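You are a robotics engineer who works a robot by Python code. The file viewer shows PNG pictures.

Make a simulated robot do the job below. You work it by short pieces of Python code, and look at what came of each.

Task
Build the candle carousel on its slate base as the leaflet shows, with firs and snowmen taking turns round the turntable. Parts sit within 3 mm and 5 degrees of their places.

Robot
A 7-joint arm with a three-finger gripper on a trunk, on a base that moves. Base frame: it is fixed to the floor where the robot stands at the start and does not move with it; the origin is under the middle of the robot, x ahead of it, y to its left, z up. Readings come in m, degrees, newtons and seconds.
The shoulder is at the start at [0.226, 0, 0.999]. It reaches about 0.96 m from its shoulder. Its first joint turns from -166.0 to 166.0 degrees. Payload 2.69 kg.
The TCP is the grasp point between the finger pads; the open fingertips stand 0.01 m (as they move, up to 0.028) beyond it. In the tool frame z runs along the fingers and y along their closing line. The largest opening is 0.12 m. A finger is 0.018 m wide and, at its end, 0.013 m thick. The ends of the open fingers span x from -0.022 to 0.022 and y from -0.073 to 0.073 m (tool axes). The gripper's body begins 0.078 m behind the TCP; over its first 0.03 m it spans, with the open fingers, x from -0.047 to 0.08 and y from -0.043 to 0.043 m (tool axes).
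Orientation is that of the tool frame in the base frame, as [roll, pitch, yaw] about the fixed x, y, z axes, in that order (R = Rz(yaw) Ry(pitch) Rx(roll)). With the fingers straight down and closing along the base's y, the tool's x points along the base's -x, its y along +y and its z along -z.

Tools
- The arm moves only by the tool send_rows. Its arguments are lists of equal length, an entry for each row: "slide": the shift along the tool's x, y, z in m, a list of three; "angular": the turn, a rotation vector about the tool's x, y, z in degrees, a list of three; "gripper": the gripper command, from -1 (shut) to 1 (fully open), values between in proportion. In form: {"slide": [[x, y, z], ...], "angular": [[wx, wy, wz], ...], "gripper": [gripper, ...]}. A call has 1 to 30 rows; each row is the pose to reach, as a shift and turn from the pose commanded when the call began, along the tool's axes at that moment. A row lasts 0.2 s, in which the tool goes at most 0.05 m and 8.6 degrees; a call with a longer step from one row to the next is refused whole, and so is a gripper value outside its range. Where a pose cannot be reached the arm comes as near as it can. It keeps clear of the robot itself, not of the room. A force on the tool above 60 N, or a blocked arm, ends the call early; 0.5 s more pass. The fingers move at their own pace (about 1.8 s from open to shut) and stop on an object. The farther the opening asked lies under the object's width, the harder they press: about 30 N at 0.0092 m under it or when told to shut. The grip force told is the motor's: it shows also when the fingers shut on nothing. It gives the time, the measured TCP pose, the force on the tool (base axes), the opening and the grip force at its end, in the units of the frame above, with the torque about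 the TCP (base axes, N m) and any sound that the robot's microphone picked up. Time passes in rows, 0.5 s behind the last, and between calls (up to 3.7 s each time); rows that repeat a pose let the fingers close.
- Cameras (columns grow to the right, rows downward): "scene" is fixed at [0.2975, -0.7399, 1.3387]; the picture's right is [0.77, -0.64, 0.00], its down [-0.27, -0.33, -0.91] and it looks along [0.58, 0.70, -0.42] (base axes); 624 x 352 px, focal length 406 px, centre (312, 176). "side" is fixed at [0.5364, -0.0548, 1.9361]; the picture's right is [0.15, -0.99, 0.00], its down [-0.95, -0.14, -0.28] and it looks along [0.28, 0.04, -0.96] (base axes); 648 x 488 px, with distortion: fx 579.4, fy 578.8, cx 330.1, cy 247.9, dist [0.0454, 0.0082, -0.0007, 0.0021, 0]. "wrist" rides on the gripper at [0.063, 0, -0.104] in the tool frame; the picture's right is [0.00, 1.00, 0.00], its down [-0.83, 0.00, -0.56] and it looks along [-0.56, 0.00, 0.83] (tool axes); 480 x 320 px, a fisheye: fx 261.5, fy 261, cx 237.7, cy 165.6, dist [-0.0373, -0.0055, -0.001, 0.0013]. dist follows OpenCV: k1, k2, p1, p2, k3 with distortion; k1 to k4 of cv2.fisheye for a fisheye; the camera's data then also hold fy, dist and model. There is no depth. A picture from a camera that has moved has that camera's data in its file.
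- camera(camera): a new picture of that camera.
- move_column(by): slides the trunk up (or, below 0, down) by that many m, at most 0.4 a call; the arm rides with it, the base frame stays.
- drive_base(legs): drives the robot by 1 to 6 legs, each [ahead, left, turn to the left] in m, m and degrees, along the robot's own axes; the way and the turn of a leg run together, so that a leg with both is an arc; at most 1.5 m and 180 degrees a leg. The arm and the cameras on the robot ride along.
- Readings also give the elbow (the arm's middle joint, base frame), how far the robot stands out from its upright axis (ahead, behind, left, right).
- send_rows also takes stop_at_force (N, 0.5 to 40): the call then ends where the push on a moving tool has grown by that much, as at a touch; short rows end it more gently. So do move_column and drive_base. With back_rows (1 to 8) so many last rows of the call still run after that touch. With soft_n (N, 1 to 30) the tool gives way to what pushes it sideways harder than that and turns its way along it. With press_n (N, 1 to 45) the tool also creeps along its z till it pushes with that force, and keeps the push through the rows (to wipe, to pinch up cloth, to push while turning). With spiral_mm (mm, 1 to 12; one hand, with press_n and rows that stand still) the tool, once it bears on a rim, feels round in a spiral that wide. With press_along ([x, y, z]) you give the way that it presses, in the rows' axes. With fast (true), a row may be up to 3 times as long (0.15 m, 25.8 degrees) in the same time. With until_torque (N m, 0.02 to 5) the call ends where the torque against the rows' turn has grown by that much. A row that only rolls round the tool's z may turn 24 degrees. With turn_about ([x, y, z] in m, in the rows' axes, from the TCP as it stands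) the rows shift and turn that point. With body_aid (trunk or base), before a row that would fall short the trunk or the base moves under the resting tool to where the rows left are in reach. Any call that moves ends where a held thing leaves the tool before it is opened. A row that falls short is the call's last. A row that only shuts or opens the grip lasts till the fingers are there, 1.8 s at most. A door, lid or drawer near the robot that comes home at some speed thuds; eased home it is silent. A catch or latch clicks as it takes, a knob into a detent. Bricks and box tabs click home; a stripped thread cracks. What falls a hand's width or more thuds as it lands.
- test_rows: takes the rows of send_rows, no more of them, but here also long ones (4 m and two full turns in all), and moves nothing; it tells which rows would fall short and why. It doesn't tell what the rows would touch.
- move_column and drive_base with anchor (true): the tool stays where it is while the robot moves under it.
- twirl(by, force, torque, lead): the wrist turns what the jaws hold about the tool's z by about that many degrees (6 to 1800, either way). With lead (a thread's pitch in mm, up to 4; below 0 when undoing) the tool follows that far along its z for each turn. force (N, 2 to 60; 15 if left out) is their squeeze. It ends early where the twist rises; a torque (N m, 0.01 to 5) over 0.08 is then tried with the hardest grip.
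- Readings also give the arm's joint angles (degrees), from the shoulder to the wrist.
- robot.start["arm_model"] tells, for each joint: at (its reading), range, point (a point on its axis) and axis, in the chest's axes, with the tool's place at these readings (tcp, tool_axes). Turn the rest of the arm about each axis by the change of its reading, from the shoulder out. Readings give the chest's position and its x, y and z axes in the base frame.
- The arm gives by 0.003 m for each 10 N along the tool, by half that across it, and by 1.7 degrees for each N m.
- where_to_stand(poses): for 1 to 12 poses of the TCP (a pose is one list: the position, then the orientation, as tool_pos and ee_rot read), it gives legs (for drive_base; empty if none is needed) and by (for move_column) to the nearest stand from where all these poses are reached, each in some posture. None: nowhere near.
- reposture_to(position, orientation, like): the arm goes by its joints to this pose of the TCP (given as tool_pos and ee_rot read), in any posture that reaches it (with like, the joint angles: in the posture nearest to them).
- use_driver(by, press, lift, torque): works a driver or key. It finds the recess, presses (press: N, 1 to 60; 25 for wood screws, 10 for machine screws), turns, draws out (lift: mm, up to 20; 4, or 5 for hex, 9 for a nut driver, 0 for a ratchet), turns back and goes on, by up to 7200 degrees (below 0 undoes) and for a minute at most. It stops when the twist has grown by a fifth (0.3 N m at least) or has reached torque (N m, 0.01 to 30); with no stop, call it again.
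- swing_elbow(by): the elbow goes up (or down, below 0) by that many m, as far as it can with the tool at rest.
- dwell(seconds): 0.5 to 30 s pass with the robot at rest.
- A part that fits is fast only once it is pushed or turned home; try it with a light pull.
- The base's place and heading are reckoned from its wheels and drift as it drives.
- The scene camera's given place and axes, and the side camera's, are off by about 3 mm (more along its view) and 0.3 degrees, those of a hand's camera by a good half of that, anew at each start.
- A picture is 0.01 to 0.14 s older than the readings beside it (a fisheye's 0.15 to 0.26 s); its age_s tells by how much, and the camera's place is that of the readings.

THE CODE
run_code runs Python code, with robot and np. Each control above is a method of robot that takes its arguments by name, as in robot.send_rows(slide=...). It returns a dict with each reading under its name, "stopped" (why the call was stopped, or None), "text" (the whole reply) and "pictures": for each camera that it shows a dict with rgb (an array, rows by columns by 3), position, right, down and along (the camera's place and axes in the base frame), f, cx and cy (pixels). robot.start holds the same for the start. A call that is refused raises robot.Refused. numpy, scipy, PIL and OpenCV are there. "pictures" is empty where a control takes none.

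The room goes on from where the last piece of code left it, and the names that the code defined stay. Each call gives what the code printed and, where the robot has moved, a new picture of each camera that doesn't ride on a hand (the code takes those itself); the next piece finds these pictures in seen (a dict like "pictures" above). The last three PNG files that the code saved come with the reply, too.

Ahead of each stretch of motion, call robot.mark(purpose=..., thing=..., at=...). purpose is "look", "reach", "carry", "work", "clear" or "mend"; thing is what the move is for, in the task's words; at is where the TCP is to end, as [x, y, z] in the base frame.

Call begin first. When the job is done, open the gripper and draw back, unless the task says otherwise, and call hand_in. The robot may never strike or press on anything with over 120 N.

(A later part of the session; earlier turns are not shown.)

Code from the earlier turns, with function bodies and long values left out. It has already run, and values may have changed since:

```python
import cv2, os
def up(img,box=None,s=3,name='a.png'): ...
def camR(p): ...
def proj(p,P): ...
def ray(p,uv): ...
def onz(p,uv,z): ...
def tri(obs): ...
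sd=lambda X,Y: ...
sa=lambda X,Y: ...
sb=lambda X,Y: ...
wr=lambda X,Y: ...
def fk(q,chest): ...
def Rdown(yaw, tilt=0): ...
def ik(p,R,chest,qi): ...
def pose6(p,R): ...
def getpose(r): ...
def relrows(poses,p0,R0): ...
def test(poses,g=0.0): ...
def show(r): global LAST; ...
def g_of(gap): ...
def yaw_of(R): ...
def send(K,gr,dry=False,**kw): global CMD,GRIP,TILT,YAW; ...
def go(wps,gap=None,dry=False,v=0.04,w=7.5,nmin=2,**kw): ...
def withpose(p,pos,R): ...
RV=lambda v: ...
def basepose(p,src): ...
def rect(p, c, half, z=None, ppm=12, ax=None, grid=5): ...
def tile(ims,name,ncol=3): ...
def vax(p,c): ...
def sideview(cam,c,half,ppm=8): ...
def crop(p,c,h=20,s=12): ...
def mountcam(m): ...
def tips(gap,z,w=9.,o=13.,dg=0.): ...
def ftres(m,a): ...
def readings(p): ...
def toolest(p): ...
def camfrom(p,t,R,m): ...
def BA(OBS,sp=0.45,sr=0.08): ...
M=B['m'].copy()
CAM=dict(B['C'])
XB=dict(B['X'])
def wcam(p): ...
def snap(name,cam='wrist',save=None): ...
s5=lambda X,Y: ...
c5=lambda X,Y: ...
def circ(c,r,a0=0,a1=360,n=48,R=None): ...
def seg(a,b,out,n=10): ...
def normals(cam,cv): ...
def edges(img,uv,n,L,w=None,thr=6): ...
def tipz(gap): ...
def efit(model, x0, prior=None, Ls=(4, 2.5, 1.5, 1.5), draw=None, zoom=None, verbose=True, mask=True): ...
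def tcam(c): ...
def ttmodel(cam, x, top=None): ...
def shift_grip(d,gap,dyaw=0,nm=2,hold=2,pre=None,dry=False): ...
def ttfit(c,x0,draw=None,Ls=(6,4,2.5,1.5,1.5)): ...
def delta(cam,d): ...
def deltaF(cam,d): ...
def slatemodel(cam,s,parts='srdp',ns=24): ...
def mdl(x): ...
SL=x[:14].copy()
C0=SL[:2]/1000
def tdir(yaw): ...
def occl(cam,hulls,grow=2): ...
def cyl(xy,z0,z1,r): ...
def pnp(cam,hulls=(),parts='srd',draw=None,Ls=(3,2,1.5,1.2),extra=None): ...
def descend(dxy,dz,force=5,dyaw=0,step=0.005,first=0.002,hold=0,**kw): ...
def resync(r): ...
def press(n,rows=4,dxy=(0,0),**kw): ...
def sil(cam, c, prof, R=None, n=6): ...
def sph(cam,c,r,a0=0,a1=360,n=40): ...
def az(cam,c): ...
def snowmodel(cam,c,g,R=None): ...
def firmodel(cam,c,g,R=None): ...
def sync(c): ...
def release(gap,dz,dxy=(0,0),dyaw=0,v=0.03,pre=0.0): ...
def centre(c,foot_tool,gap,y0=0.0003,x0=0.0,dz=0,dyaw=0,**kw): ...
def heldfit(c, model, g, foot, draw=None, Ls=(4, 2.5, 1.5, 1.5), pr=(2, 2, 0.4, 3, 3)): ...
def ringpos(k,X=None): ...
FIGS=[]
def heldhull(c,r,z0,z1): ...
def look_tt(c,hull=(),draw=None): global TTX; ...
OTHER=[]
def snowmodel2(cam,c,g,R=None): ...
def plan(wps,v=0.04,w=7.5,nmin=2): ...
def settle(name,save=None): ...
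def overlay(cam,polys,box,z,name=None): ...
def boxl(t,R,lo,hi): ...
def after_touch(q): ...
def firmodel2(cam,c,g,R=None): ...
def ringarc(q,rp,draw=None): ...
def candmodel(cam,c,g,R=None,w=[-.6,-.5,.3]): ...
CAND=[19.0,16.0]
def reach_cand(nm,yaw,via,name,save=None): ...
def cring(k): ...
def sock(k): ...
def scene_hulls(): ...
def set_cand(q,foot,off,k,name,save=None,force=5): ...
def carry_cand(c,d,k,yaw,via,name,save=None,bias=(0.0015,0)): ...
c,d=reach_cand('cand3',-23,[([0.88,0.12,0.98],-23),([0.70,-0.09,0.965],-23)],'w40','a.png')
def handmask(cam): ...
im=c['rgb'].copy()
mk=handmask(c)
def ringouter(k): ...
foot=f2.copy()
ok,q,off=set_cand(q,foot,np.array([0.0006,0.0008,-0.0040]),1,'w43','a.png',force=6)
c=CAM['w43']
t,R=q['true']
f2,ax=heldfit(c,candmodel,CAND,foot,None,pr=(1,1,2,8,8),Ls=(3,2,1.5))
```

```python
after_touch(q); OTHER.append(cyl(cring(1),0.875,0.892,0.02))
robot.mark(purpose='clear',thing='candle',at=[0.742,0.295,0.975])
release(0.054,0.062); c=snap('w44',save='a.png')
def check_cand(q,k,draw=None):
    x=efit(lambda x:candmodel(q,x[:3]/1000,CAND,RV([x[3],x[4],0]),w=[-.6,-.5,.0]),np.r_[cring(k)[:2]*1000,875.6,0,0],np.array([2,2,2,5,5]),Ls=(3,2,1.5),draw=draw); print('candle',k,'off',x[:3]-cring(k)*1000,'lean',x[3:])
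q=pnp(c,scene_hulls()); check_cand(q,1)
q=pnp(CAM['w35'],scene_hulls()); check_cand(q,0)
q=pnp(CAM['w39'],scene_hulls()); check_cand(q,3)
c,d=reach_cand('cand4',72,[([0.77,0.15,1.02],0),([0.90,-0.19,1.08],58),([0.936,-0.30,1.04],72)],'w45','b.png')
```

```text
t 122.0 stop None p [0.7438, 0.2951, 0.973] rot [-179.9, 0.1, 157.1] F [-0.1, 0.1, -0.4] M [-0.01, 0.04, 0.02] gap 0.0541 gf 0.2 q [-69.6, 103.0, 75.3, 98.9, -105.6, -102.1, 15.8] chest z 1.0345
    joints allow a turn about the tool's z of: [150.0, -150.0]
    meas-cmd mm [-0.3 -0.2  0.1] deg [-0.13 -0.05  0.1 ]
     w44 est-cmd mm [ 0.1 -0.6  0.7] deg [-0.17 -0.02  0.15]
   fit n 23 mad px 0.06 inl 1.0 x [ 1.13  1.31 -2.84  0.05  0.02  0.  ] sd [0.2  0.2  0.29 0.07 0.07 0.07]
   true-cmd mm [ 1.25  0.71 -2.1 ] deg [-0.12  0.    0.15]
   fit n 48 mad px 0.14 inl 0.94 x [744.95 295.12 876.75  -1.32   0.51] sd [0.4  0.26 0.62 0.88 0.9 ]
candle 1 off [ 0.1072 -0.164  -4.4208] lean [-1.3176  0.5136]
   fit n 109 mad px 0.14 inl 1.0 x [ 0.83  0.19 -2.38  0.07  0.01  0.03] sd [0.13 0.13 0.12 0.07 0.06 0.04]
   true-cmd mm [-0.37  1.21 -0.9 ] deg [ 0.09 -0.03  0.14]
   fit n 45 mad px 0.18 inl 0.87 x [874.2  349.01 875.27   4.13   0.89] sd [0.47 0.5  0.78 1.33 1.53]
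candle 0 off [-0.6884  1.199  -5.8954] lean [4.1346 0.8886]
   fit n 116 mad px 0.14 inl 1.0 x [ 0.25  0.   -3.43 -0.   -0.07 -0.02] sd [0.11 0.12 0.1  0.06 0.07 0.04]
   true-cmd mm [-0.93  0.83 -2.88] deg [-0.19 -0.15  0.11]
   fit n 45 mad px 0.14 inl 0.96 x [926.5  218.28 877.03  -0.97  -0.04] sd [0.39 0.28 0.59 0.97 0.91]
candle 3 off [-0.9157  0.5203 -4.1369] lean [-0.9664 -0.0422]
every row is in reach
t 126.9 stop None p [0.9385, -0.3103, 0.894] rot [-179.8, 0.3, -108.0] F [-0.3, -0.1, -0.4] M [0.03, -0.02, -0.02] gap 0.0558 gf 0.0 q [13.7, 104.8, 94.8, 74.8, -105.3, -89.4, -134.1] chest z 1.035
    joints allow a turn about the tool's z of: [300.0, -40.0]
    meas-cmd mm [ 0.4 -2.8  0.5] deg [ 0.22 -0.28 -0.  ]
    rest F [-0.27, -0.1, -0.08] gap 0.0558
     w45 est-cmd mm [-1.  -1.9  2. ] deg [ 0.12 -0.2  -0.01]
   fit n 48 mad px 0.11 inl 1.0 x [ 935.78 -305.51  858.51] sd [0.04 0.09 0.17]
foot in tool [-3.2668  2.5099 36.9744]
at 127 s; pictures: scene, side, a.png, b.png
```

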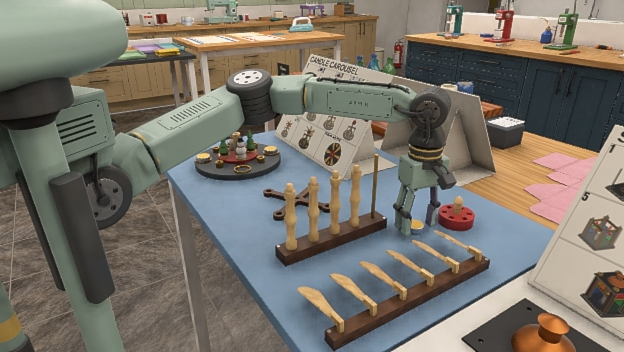

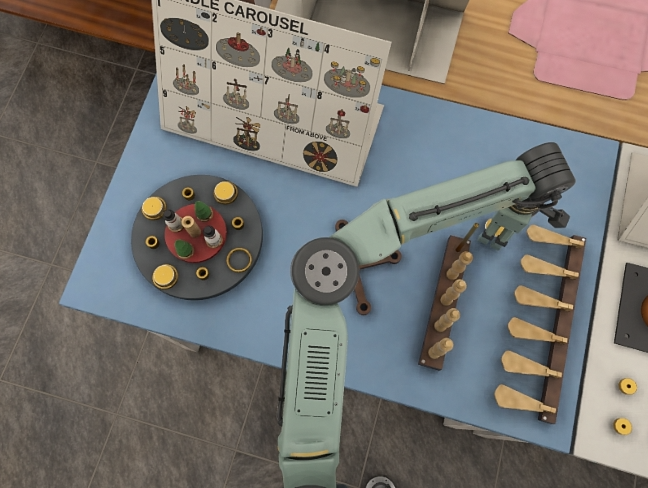

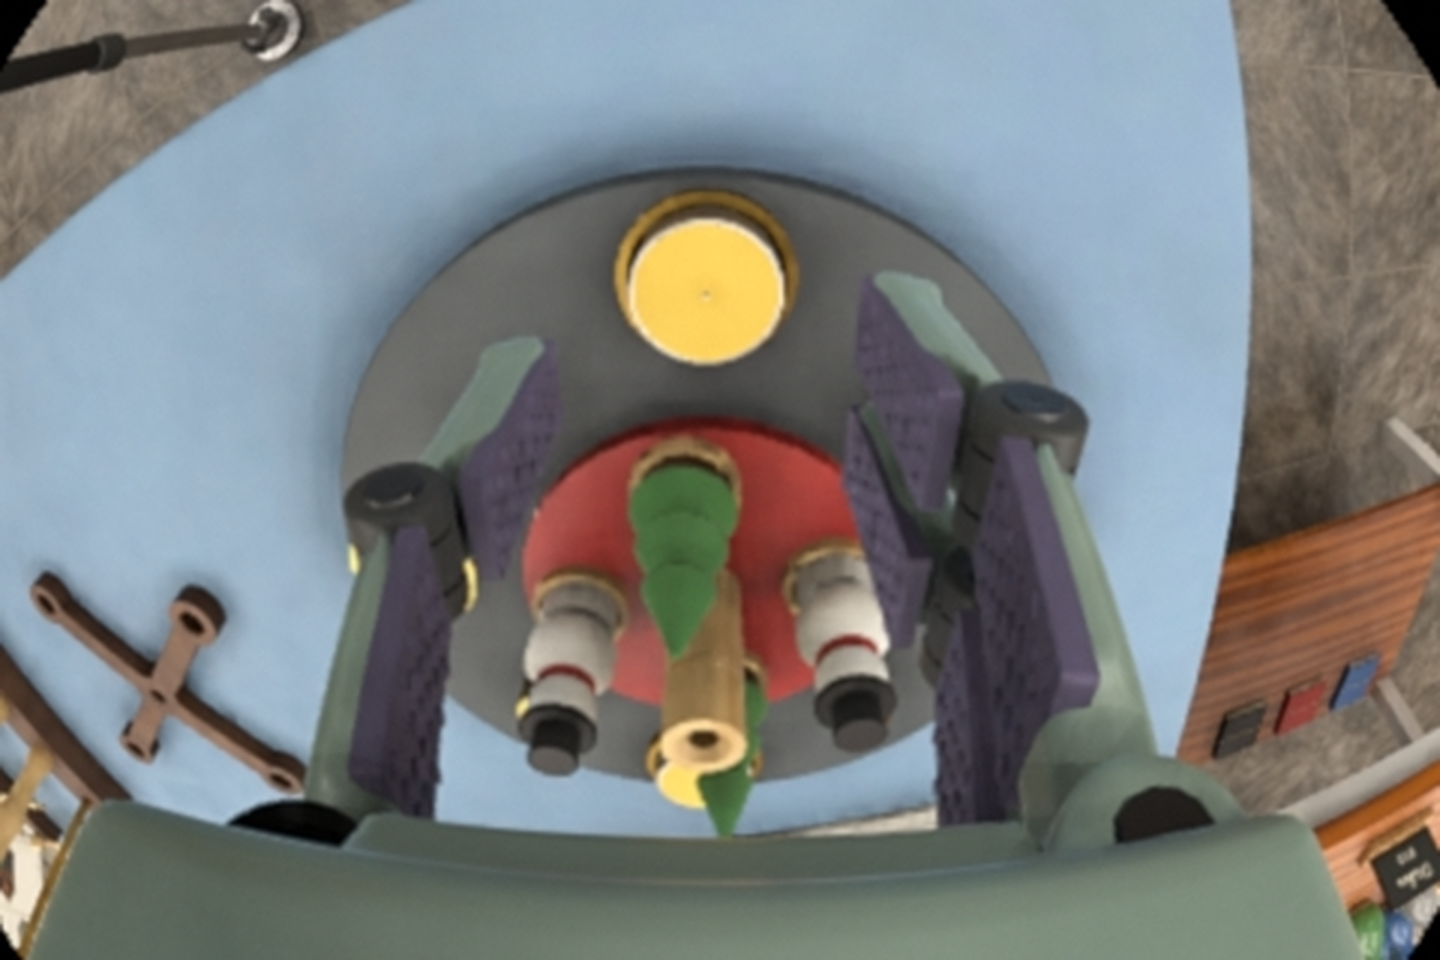

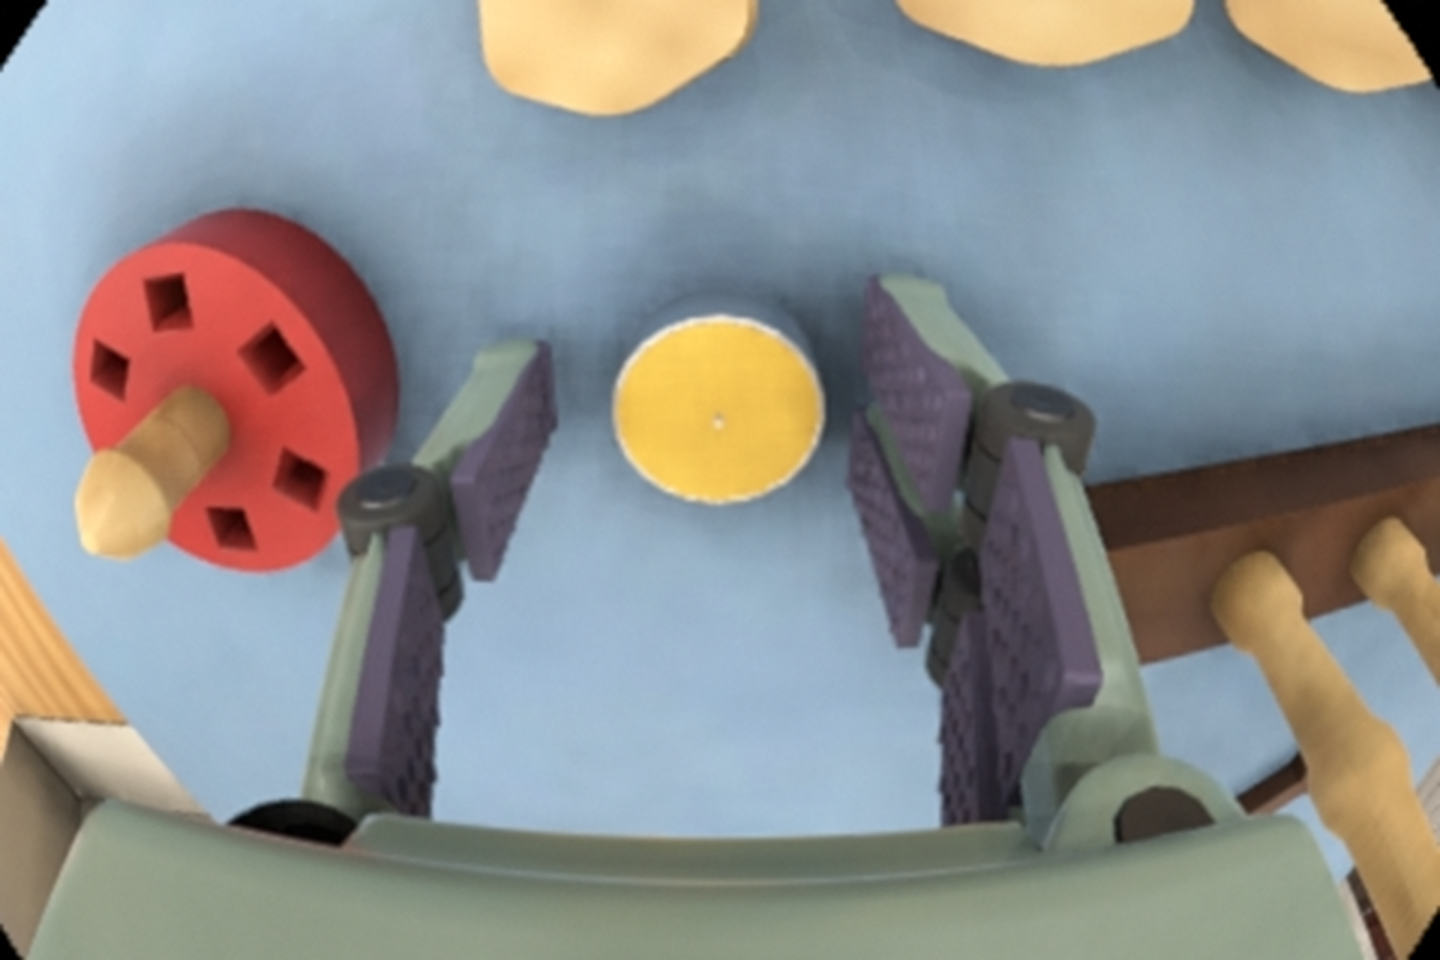

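```python
q,foot,off=carry_cand(c,d,2,67,[([0.94,-0.295,1.03],72),([0.925,-0.19,1.075],71),([0.83,0.08,1.0],68)],'w46','a.png',bias=(0.0015,0.0))
pnp(CAM['w46'],scene_hulls()+[heldhull(CAM['w46'],0.019,0.019,0.036)],draw='b.png');
```

```text
t 128.9 stop None p [0.937, -0.3062, 0.8938] rot [-179.8, 0.2, -108.0] F [-0.1, -0.2, 0.8] M [0.02, 0.0, 0.01] gap 0.0368 gf 15.6 q [13.1, 104.8, 94.7, 75.5, -105.2, -89.2, -134.2] chest z 1.035
    mean force: [0.06, -0.03, 0.19] | joints allow a turn about the tool's z of: [300.0, -40.0]
    meas-cmd mm [ 1.2 -0.5 -0.3] deg [ 0.13 -0.25 -0.  ]
     w46g est-cmd mm [ 0.5  0.3 -0.5] deg [ 0.11 -0.27  0.01]
   fit n 33 mad px 0.08 inl 0.94 x [-0.27 -0.12 35.61  0.   -0.05] sd [0.23 0.1  0.3  0.35 0.36]
t 133.2 stop None p [0.7972, 0.1641, 0.9187] rot [-180.0, 0.0, -113.1] F [0.1, 0.7, 0.1] M [0.03, 0.02, -0.02] gap 0.0368 gf 15.1 q [-57.6, 99.3, 78.6, 109.6, -102.7, -97.5, -95.1] chest z 1.035
    joints allow a turn about the tool's z of: [260.0, -80.0]
    meas-cmd mm [ 1.6 -0.9 -2.1] deg [-0.  -0.  -0.1]
    rest F [0.11, -0.37, -0.41] gap 0.0368
     w46 est-cmd mm [ 0.8 -0.5 -1.7] deg [-0.   -0.01 -0.  ]
   fit n 22 mad px 0.11 inl 1.0 x [ 0.43 -0.66 -0.92  0.01  0.04  0.  ] sd [0.18 0.16 0.23 0.08 0.07 0.08]
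   true-cmd mm [ 1.28 -1.19 -2.6 ] deg [0.01 0.03 0.  ]
   fit n 33 mad px 0.09 inl 1.0 x [-0.37 -0.15 35.56  0.16 -0.15] sd [0.18 0.1  0.23 0.35 0.32]
off [-0.1803 -1.0992  1.4599]
   fit n 26 mad px 0.1 inl 1.0 x [ 0.46 -0.61 -0.85  0.01  0.05  0.  ] sd [0.16 0.1  0.18 0.08 0.07 0.07]
   true-cmd mm [ 1.3  -1.14 -2.53] deg [0.01 0.04 0.  ]
at 134 s; pictures: scene, side, a.png, b.png
```

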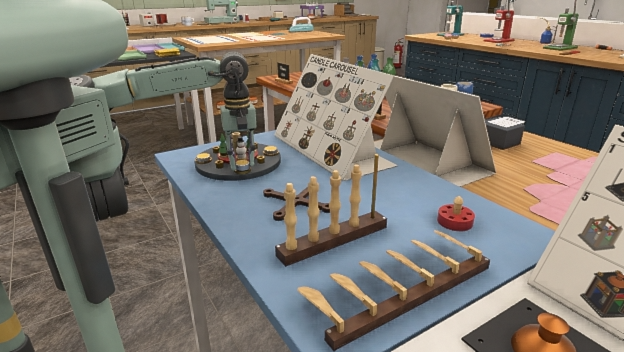

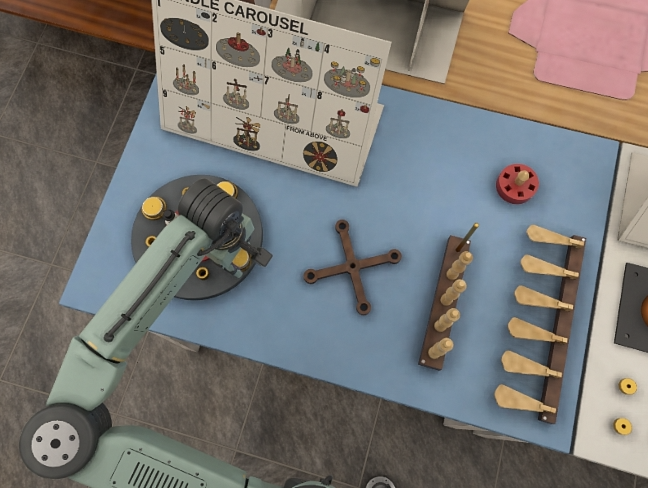

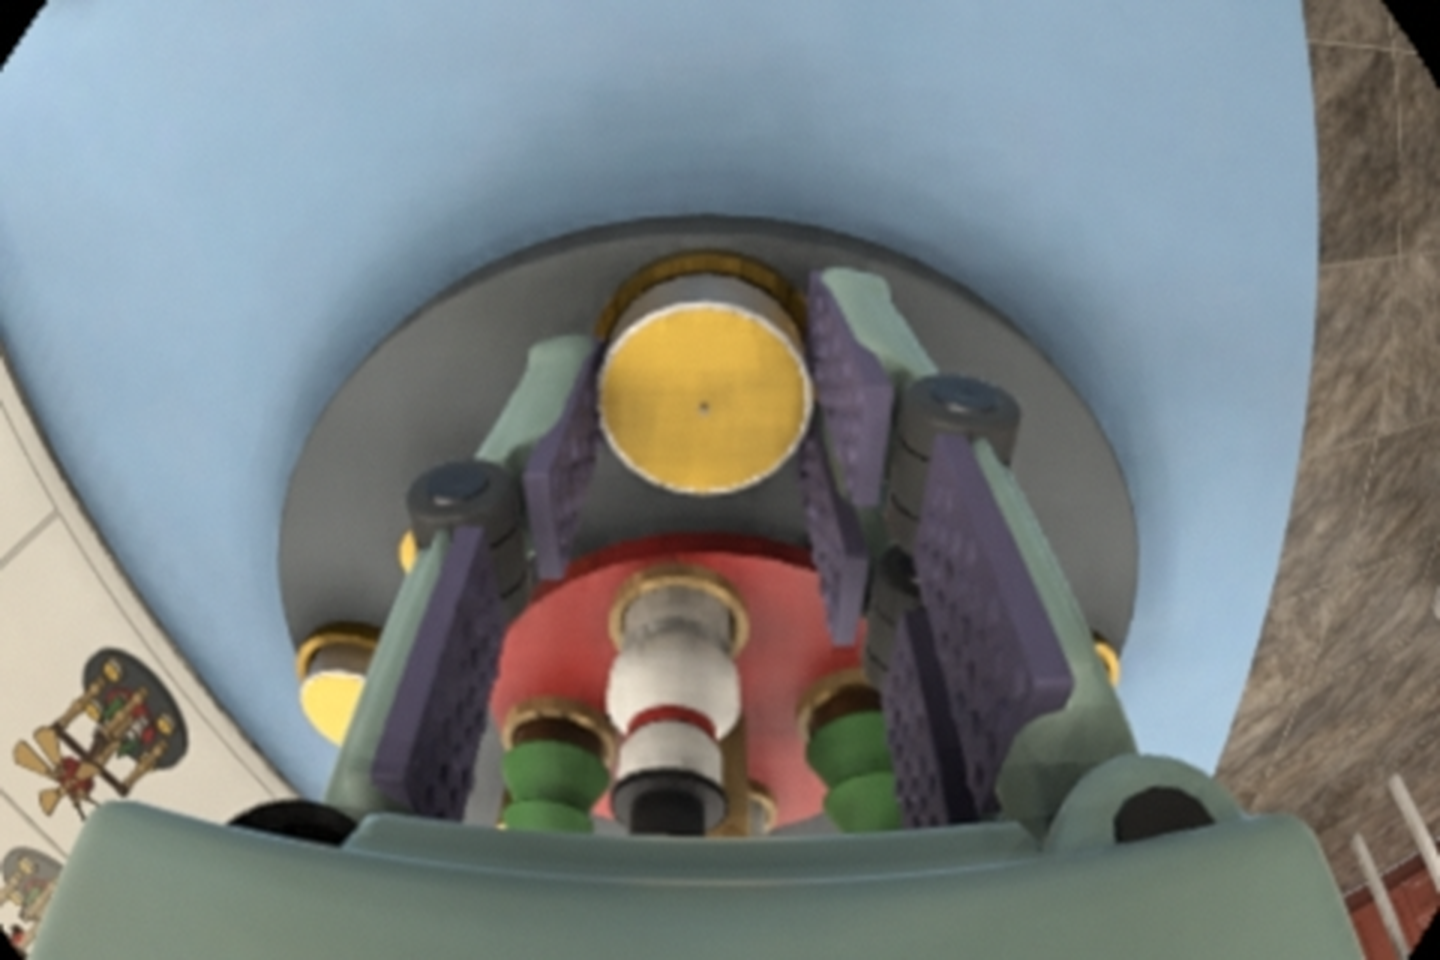

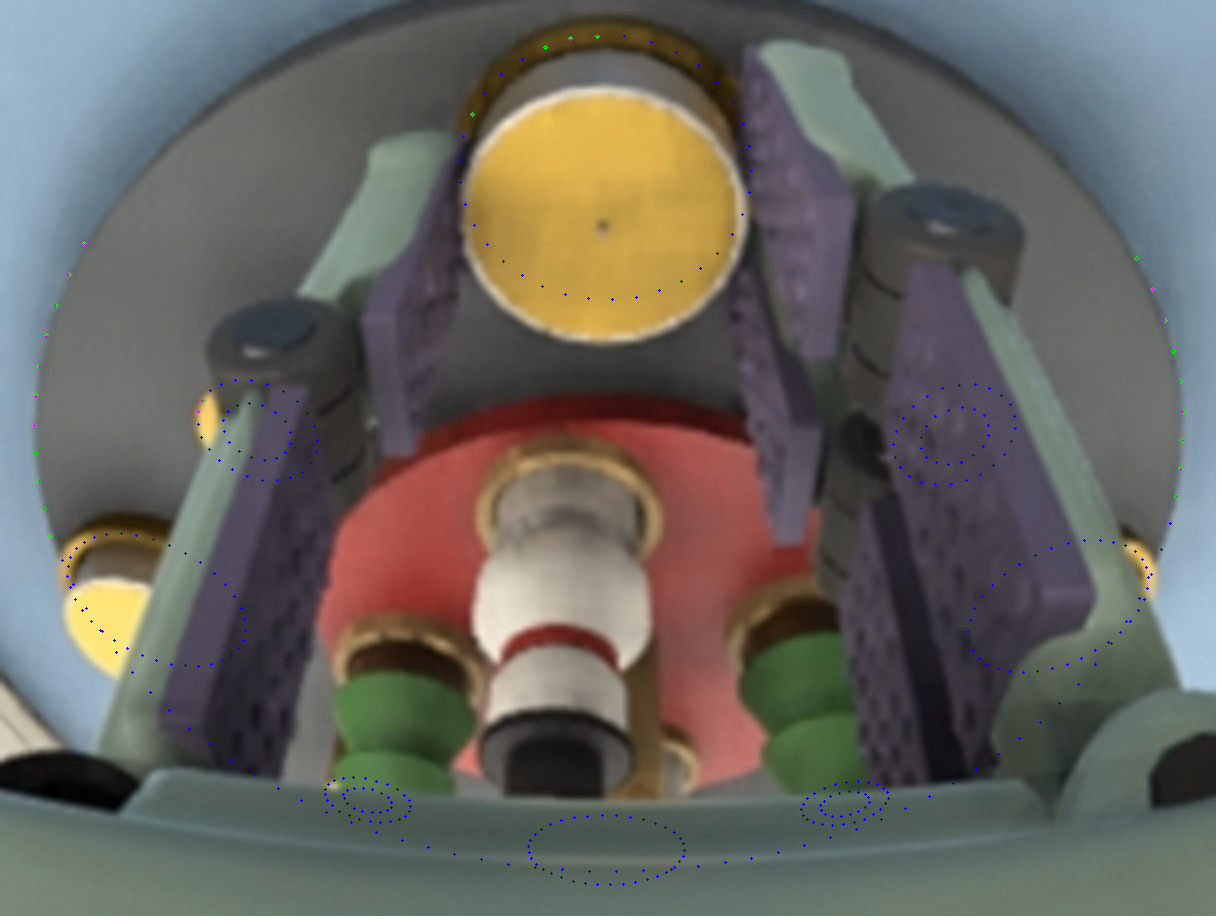

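```python
ok,q,off=set_cand(q,foot,off*[0.7,0.7,1],2,'w47',None,force=6); print(ok)
t,R=q['true']; f2,ax=heldfit(CAM['w47'],candmodel,CAND,foot,None,pr=(1,1,2,8,8),Ls=(3,2,1.5)); print('off',(t+R@f2-cring(2))*1000,'axis',R@ax)
tile([sideview('scene',np.r_[XB['pil1'][:2],0.945],(20,80),6),sideview('scene',np.r_[XB['pil4'][:2],0.945],(20,80),6),sideview('w45',np.r_[XB['pil4'][:2],0.945],(20,80),6),sideview('w8',np.r_[XB['pil4'][:2],0.945],(20,80),6),sideview('w22',np.r_[XB['pil4'][:2],0.945],(20,80),6),sideview('scene',np.r_[XB['shaft'][:2],0.955],(20,80),6)],'a.png',6)
up(CAM['w37']['rgb'],(0,130,480,290),3,'b.png')
up(CAM['w16']['rgb'],(0,30,130,300),5,'c.png')
```

```text
t 135.3 stop stopped in row 5: the force on the tool changed by as much as was asked; the commanded pose now lies on the row's line, as far along as the tool got p [0.7974, 0.1654, 0.9156] rot [-180.0, 0.0, -113.1] F [0.4, 1.3, -0.6] M [0.0, -0.03, 0.02] gap 0.0368 gf 15.2 q [-57.6, 98.9, 78.9, 109.5, -102.2, -97.4, -95.0] chest z 1.035
    joints allow a turn about the tool's z of: [260.0, -80.0] | stopped in row 5: the force on the tool changed by as much as was asked; the commanded pose now lies on the row's line, as far along as the tool got
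    meas-cmd mm [0.4 0.8 8.4] deg [-0.  -0.  -0.1]
     w47 est-cmd mm [ 1.   1.7 -0.2] deg [ 0.02  0.02 -0.08]
   fit n 25 mad px 0.1 inl 1.0 x [-0.61 -1.3  -0.86  0.02  0.07  0.01] sd [0.16 0.14 0.19 0.08 0.07 0.08]
   true-cmd mm [ 0.39  0.42 -1.04] deg [ 0.05  0.08 -0.07]
   fit n 33 mad px 0.09 inl 1.0 x [-0.32 -0.15 35.3   0.09 -0.4 ] sd [0.22 0.1  0.29 0.35 0.36]
off [ 0.2835  0.0613 -1.9068]
False
   fit n 33 mad px 0.08 inl 1.0 x [-0.59 -0.13 35.59  0.19 -0.89] sd [0.42 0.13 0.52 0.49 0.7 ]
off [ 0.3696  0.3152 -2.2018] axis [-0.0015 -0.0163  0.9999]
at 135 s; pictures: scene, side, a.png, b.png, c.png
```

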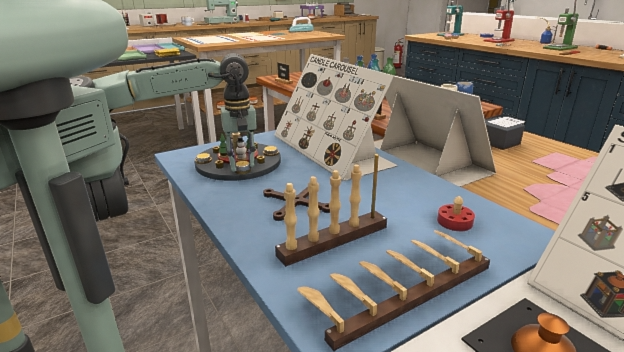

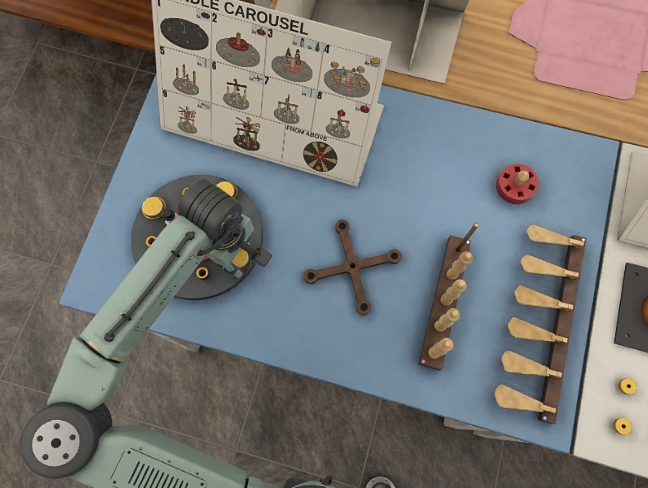

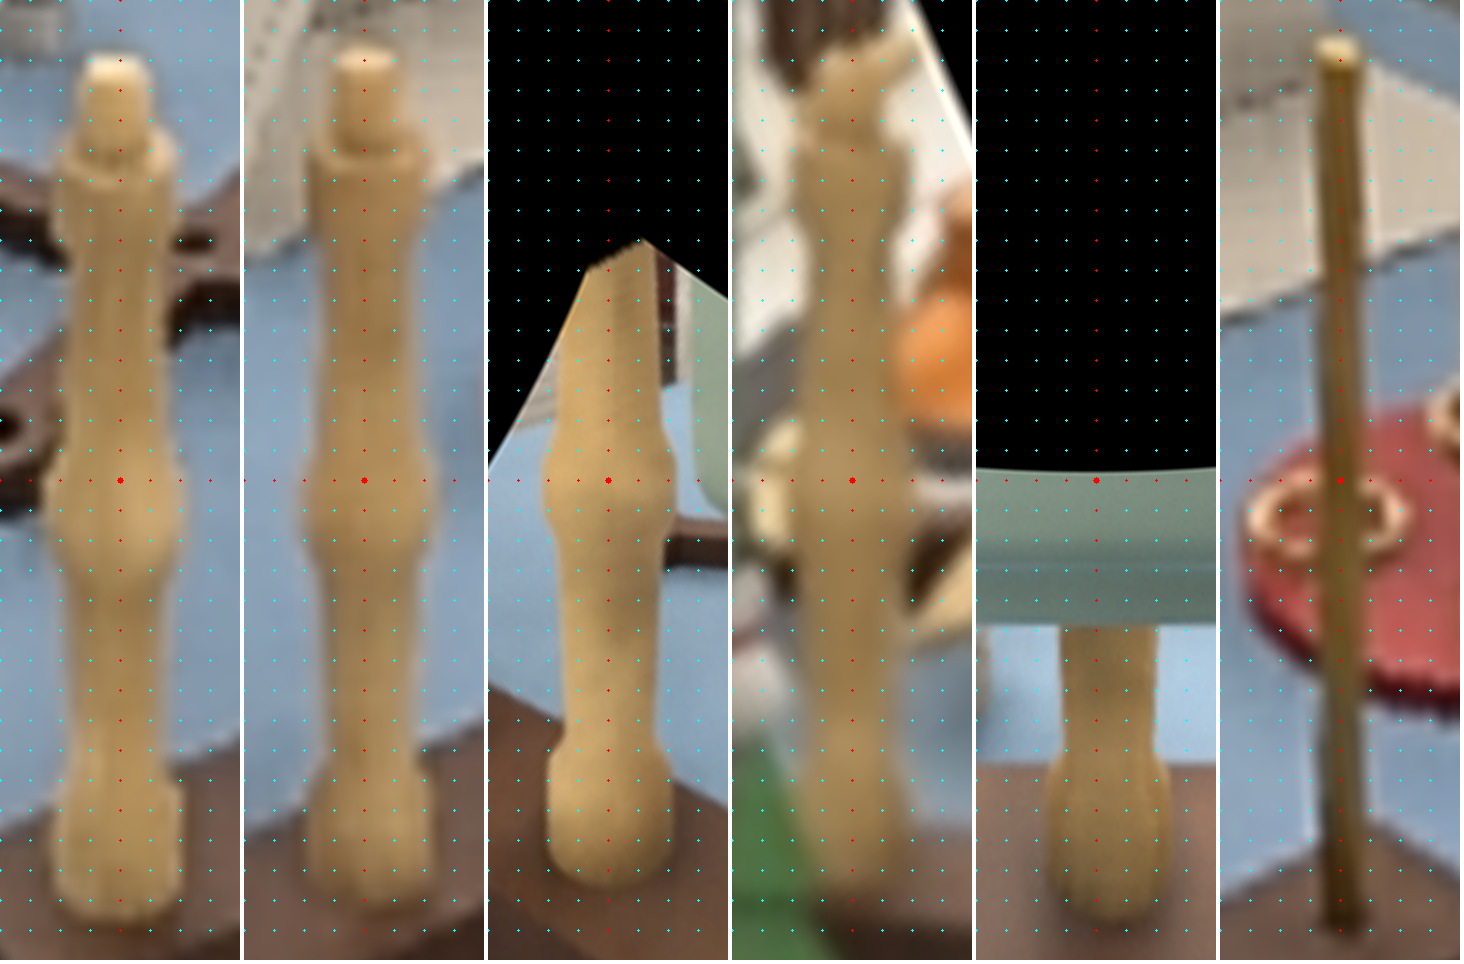

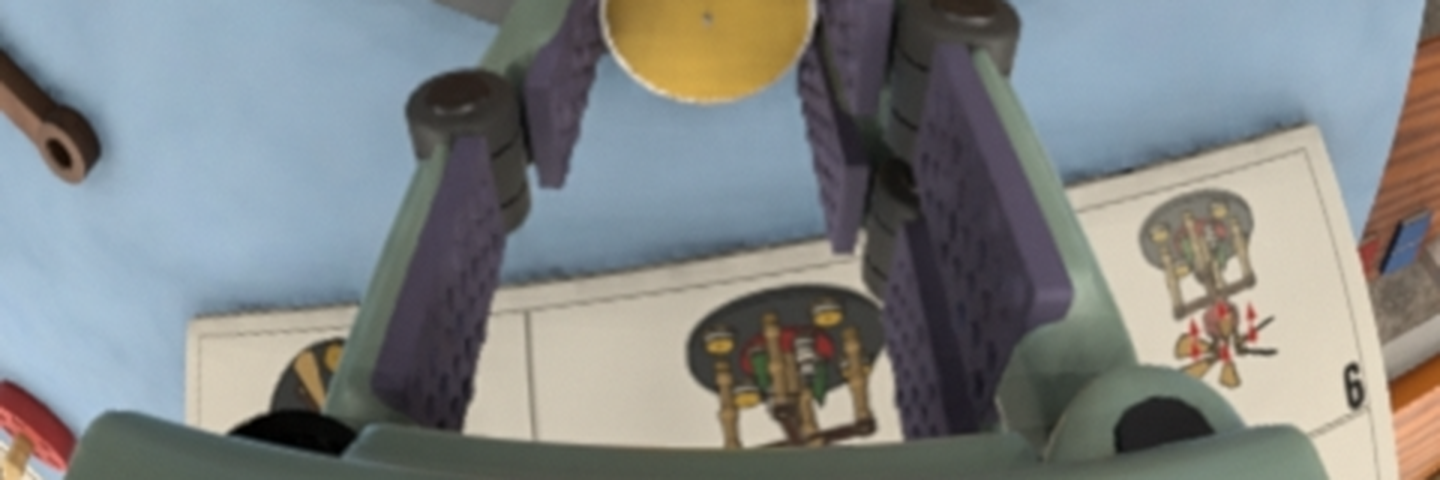

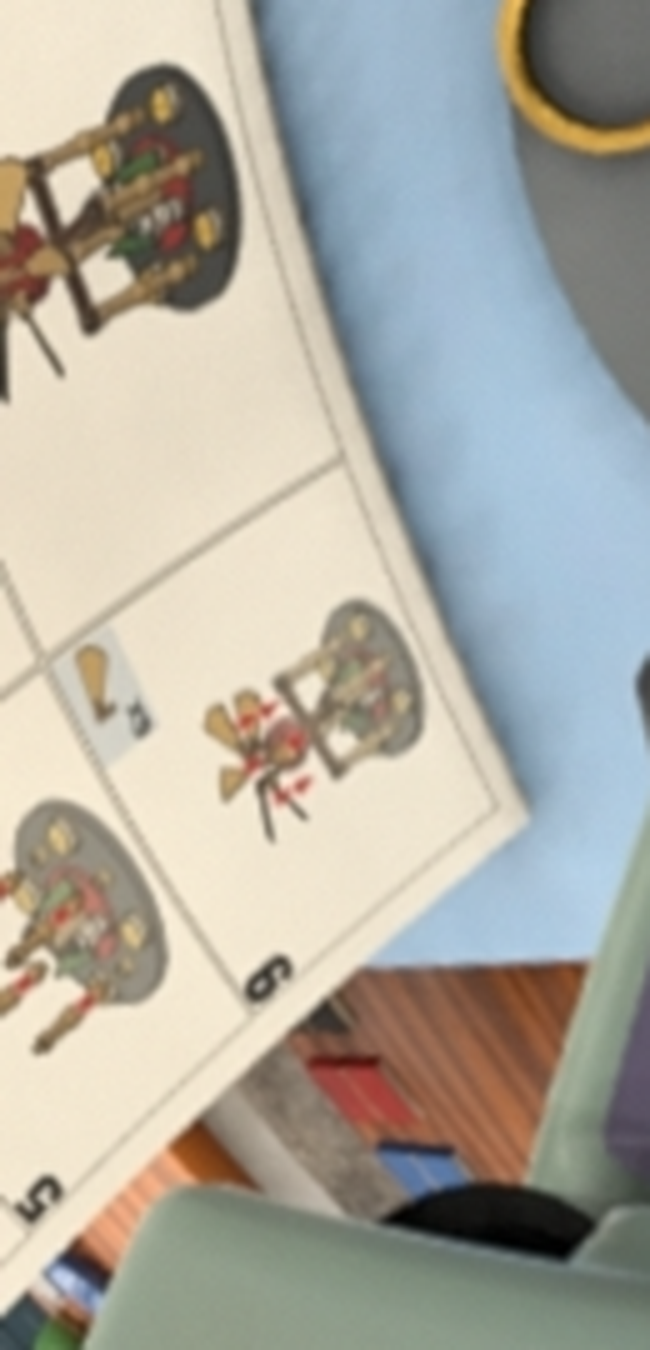

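```python
def nearrim(q,z=0.8578,r=0.1253):
    a=az(q,np.r_[C0,0]); D=np.linalg.norm(C0-q['position'][:2])
    if D<0.14: return []
    hw=np.degrees(np.arccos(r/D))-10
    return [(q,circ(np.r_[C0,z],r,a+180-hw,a+180+hw,n=24),[-.1,.3,.7])]
def ringedge(q,k,z=0.8755,r=0.0236):
    a=az(q,cring(k)); return [(q,circ(np.r_[cring(k)[:2],z],r,a+130,a+230,n=20),[-.3,0,1.])]
for n,k in (('w33',0),('w34',0),('w34b',0),('w37',3),('w38',3),('w41',1),('w42',1),('w43',1),('w46',2),('w47',2)):
    c=CAM[n]; c2=dict(c); c2['occ']=occl(c,[cyl(C0,0.879,0.892,0.06)]+FIGS+[heldhull(c,0.019,0.019,0.036)])
    d=efit(lambda d:slatemodel(delta(c2,d),SL,'sd'),np.zeros(6),np.array([1.0]*3+[.08]*3),Ls=(3,2,1.5),verbose=False); q=delta(c,d)
    x=efit(lambda x:ringedge(q,k,r=x[0]/1000),[23.6],np.array([2.]),Ls=(3,2),verbose=False,draw='a.png' if n=='w47' else None)
    s=''
    if nearrim(q): s=efit(lambda x:nearrim(q,r=x[0]/1000),[125.3],np.array([2.]),Ls=(3,2),verbose=False,draw='b.png' if n=='w47' else None)
    print(n,np.round(d[:3],2),'ring r',x,'rim r',s)
```

```text
w33 [ 1.7  -0.98 -0.14] ring r [23.0412] rim r 
w34 [ 1.02 -0.75 -1.39] ring r [23.005] rim r 
w34b [ 0.66 -0.48 -0.62] ring r [23.0163] rim r 
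w37 [ 0.38  0.27 -0.42] ring r [23.0177] rim r 
w38 [ 0.33 -0.34 -0.48] ring r [22.9912] rim r 
w41 [ 0.19  0.57 -0.66] ring r [23.0557] rim r [125.0649]
w42 [0.63 1.04 0.05] ring r [23.2658] rim r [125.2306]
w43 [0.7  0.27 0.06] ring r [23.328] rim r [125.1972]
w46 [ 0.42 -0.69 -0.99] ring r [23.0364] rim r [125.0477]
w47 [-0.61 -1.31 -0.9 ] ring r [23.0727] rim r [125.105]
at 135 s; pictures: a.png, b.png
```

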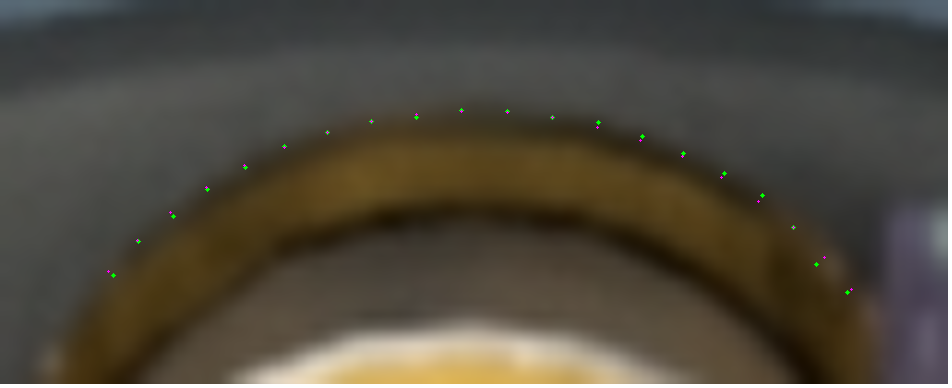

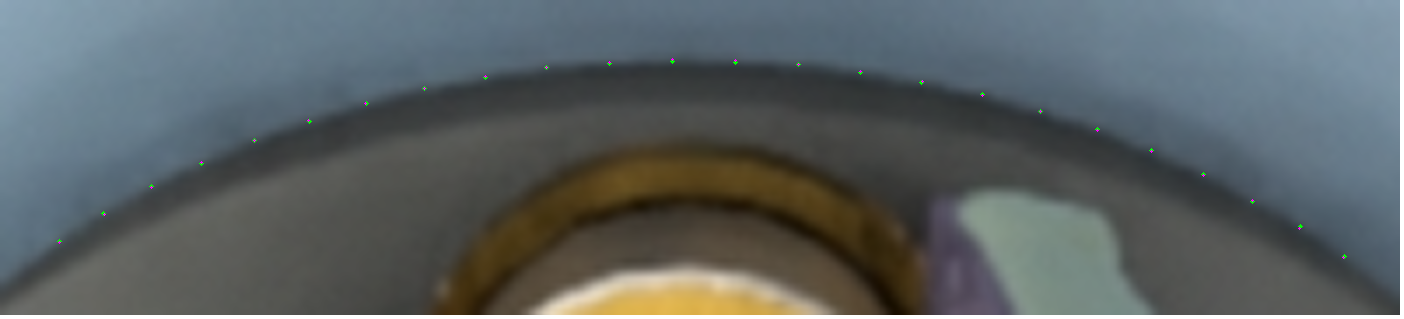

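```python
c=CAM['w47']; q=pnp(c,scene_hulls()+[heldhull(c,0.02,0.019,0.036)])
ok,q,off=set_cand(q,foot,np.array([0.0004,0.00055,-0.0025]),2,'w48','a.png',force=6); print(ok)
t,R=q['true']; f2,ax=heldfit(CAM['w48'],candmodel,CAND,foot,None,pr=(1,1,2,8,8),Ls=(3,2,1.5)); print('off',(t+R@f2-cring(2))*1000,'axis',R@ax)
```

```text
fit n 25 mad px 0.1 inl 1.0 x [-0.61 -1.3  -0.86  0.02  0.07  0.01] sd [0.16 0.14 0.19 0.08 0.07 0.08]
   true-cmd mm [ 0.39  0.42 -1.04] deg [ 0.05  0.08 -0.07]
t 136.9 stop stopped in row 4: the force on the tool changed by as much as was asked; the commanded pose now lies on the row's line, as far along as the tool got p [0.7964, 0.166, 0.9122] rot [-179.9, 0.0, -113.1] F [0.9, 0.1, 0.2] M [0.0, -0.02, -0.02] gap 0.0368 gf 15.1 q [-57.7, 98.5, 79.1, 109.8, -101.8, -97.3, -95.0] chest z 1.035
    joints allow a turn about the tool's z of: [260.0, -80.0] | stopped in row 4: the force on the tool changed by as much as was asked; the commanded pose now lies on the row's line, as far along as the tool got
    meas-cmd mm [-0.6  1.5  4.6] deg [-0.04 -0.09 -0.1 ]
     w48 est-cmd mm [-0.8  2.4 -0.4] deg [-0.   -0.04 -0.04]
   fit n 26 mad px 0.11 inl 1.0 x [ 0.75 -1.26 -0.3   0.04  0.07  0.02] sd [0.15 0.11 0.17 0.08 0.07 0.07]
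   true-cmd mm [-0.07  1.15 -0.68] deg [ 0.04  0.03 -0.02]
   fit n 33 mad px 0.11 inl 1.0 x [-0.29 -0.15 35.28  0.11 -0.36] sd [0.22 0.1  0.29 0.35 0.36]
off [-0.1553  0.6267 -4.9299]
True
   fit n 33 mad px 0.11 inl 1.0 x [-0.51 -0.13 35.52  0.25 -0.77] sd [0.43 0.13 0.54 0.5  0.71]
off [-0.0913  0.8435 -5.174 ] axis [-0.0008 -0.0147  0.9999]
at 137 s; pictures: scene, side, a.png
```

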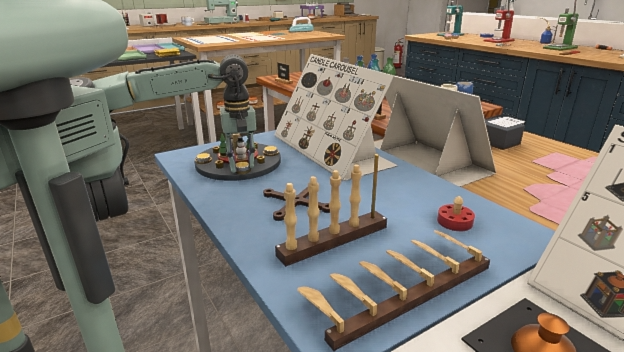

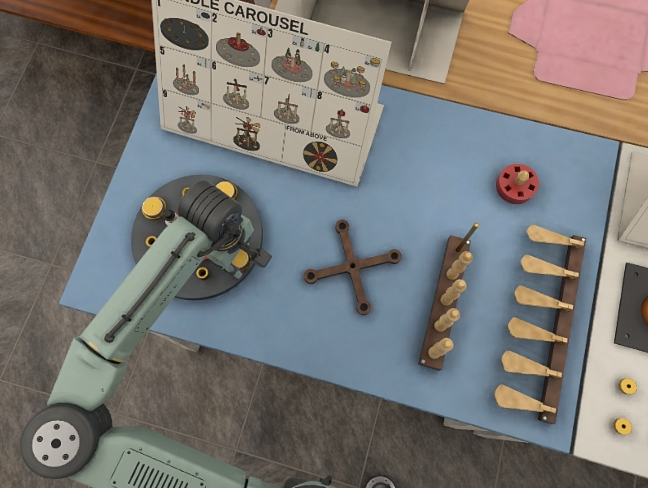

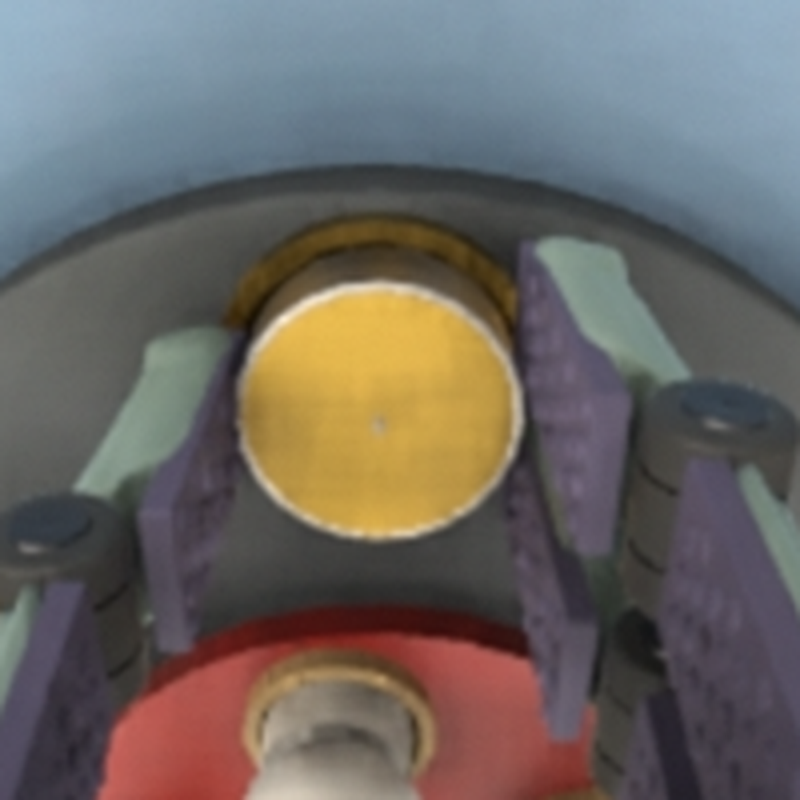

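```python
release(0.054,0.06); c=snap('w49',save='a.png')
p=XB['pil1'][:2]+[0.0005,0.001]
robot.mark(purpose='reach',thing='pillar',at=[0.681,-0.215,1.003])
wps=[([0.75,0.0,1.04],35),(np.r_[p+[0.005,0.03],1.065],-5),(np.r_[p,1.05],-8),(np.r_[p,1.003],-8)]
print(go(wps,gap=0.042,dry=True))
r=go(wps,gap=0.042)
c=settle('w50',save='b.png')
```

```text
t 138.8 stop None p [0.7953, 0.1675, 0.9718] rot [-179.9, 0.0, -113.0] F [-0.3, 0.2, 0.1] M [0.0, -0.01, -0.02] gap 0.0541 gf 0.1 q [-56.7, 102.1, 73.2, 105.9, -106.6, -102.3, -94.3] chest z 1.035
    joints allow a turn about the tool's z of: [270.0, -80.0]
    meas-cmd mm [-1.7  1.9  0.2] deg [-0.04 -0.09  0.  ]
     w49 est-cmd mm [-0.8  2.   0.3] deg [-0.06 -0.06 -0.  ]
every row is in reach
t 142.1 stop None p [0.6803, -0.2134, 1.0031] rot [-179.8, -0.2, 171.9] F [-0.2, 0.0, -0.2] M [0.02, 0.0, 0.01] gap 0.0421 gf 0.1 q [-14.9, 112.0, 65.4, 125.4, -122.4, -95.5, -83.3] chest z 1.0353
    joints allow a turn about the tool's z of: [260.0, -90.0]
    meas-cmd mm [-1.2  0.6  0.1] deg [-0.17  0.23 -0.1 ]
    rest F [-0.07, -0.16, -0.38] gap 0.0421
     w50 est-cmd mm [-0.9  0.7  0. ] deg [-0.11  0.19 -0.06]
at 143 s; pictures: scene, side, a.png, b.png
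```

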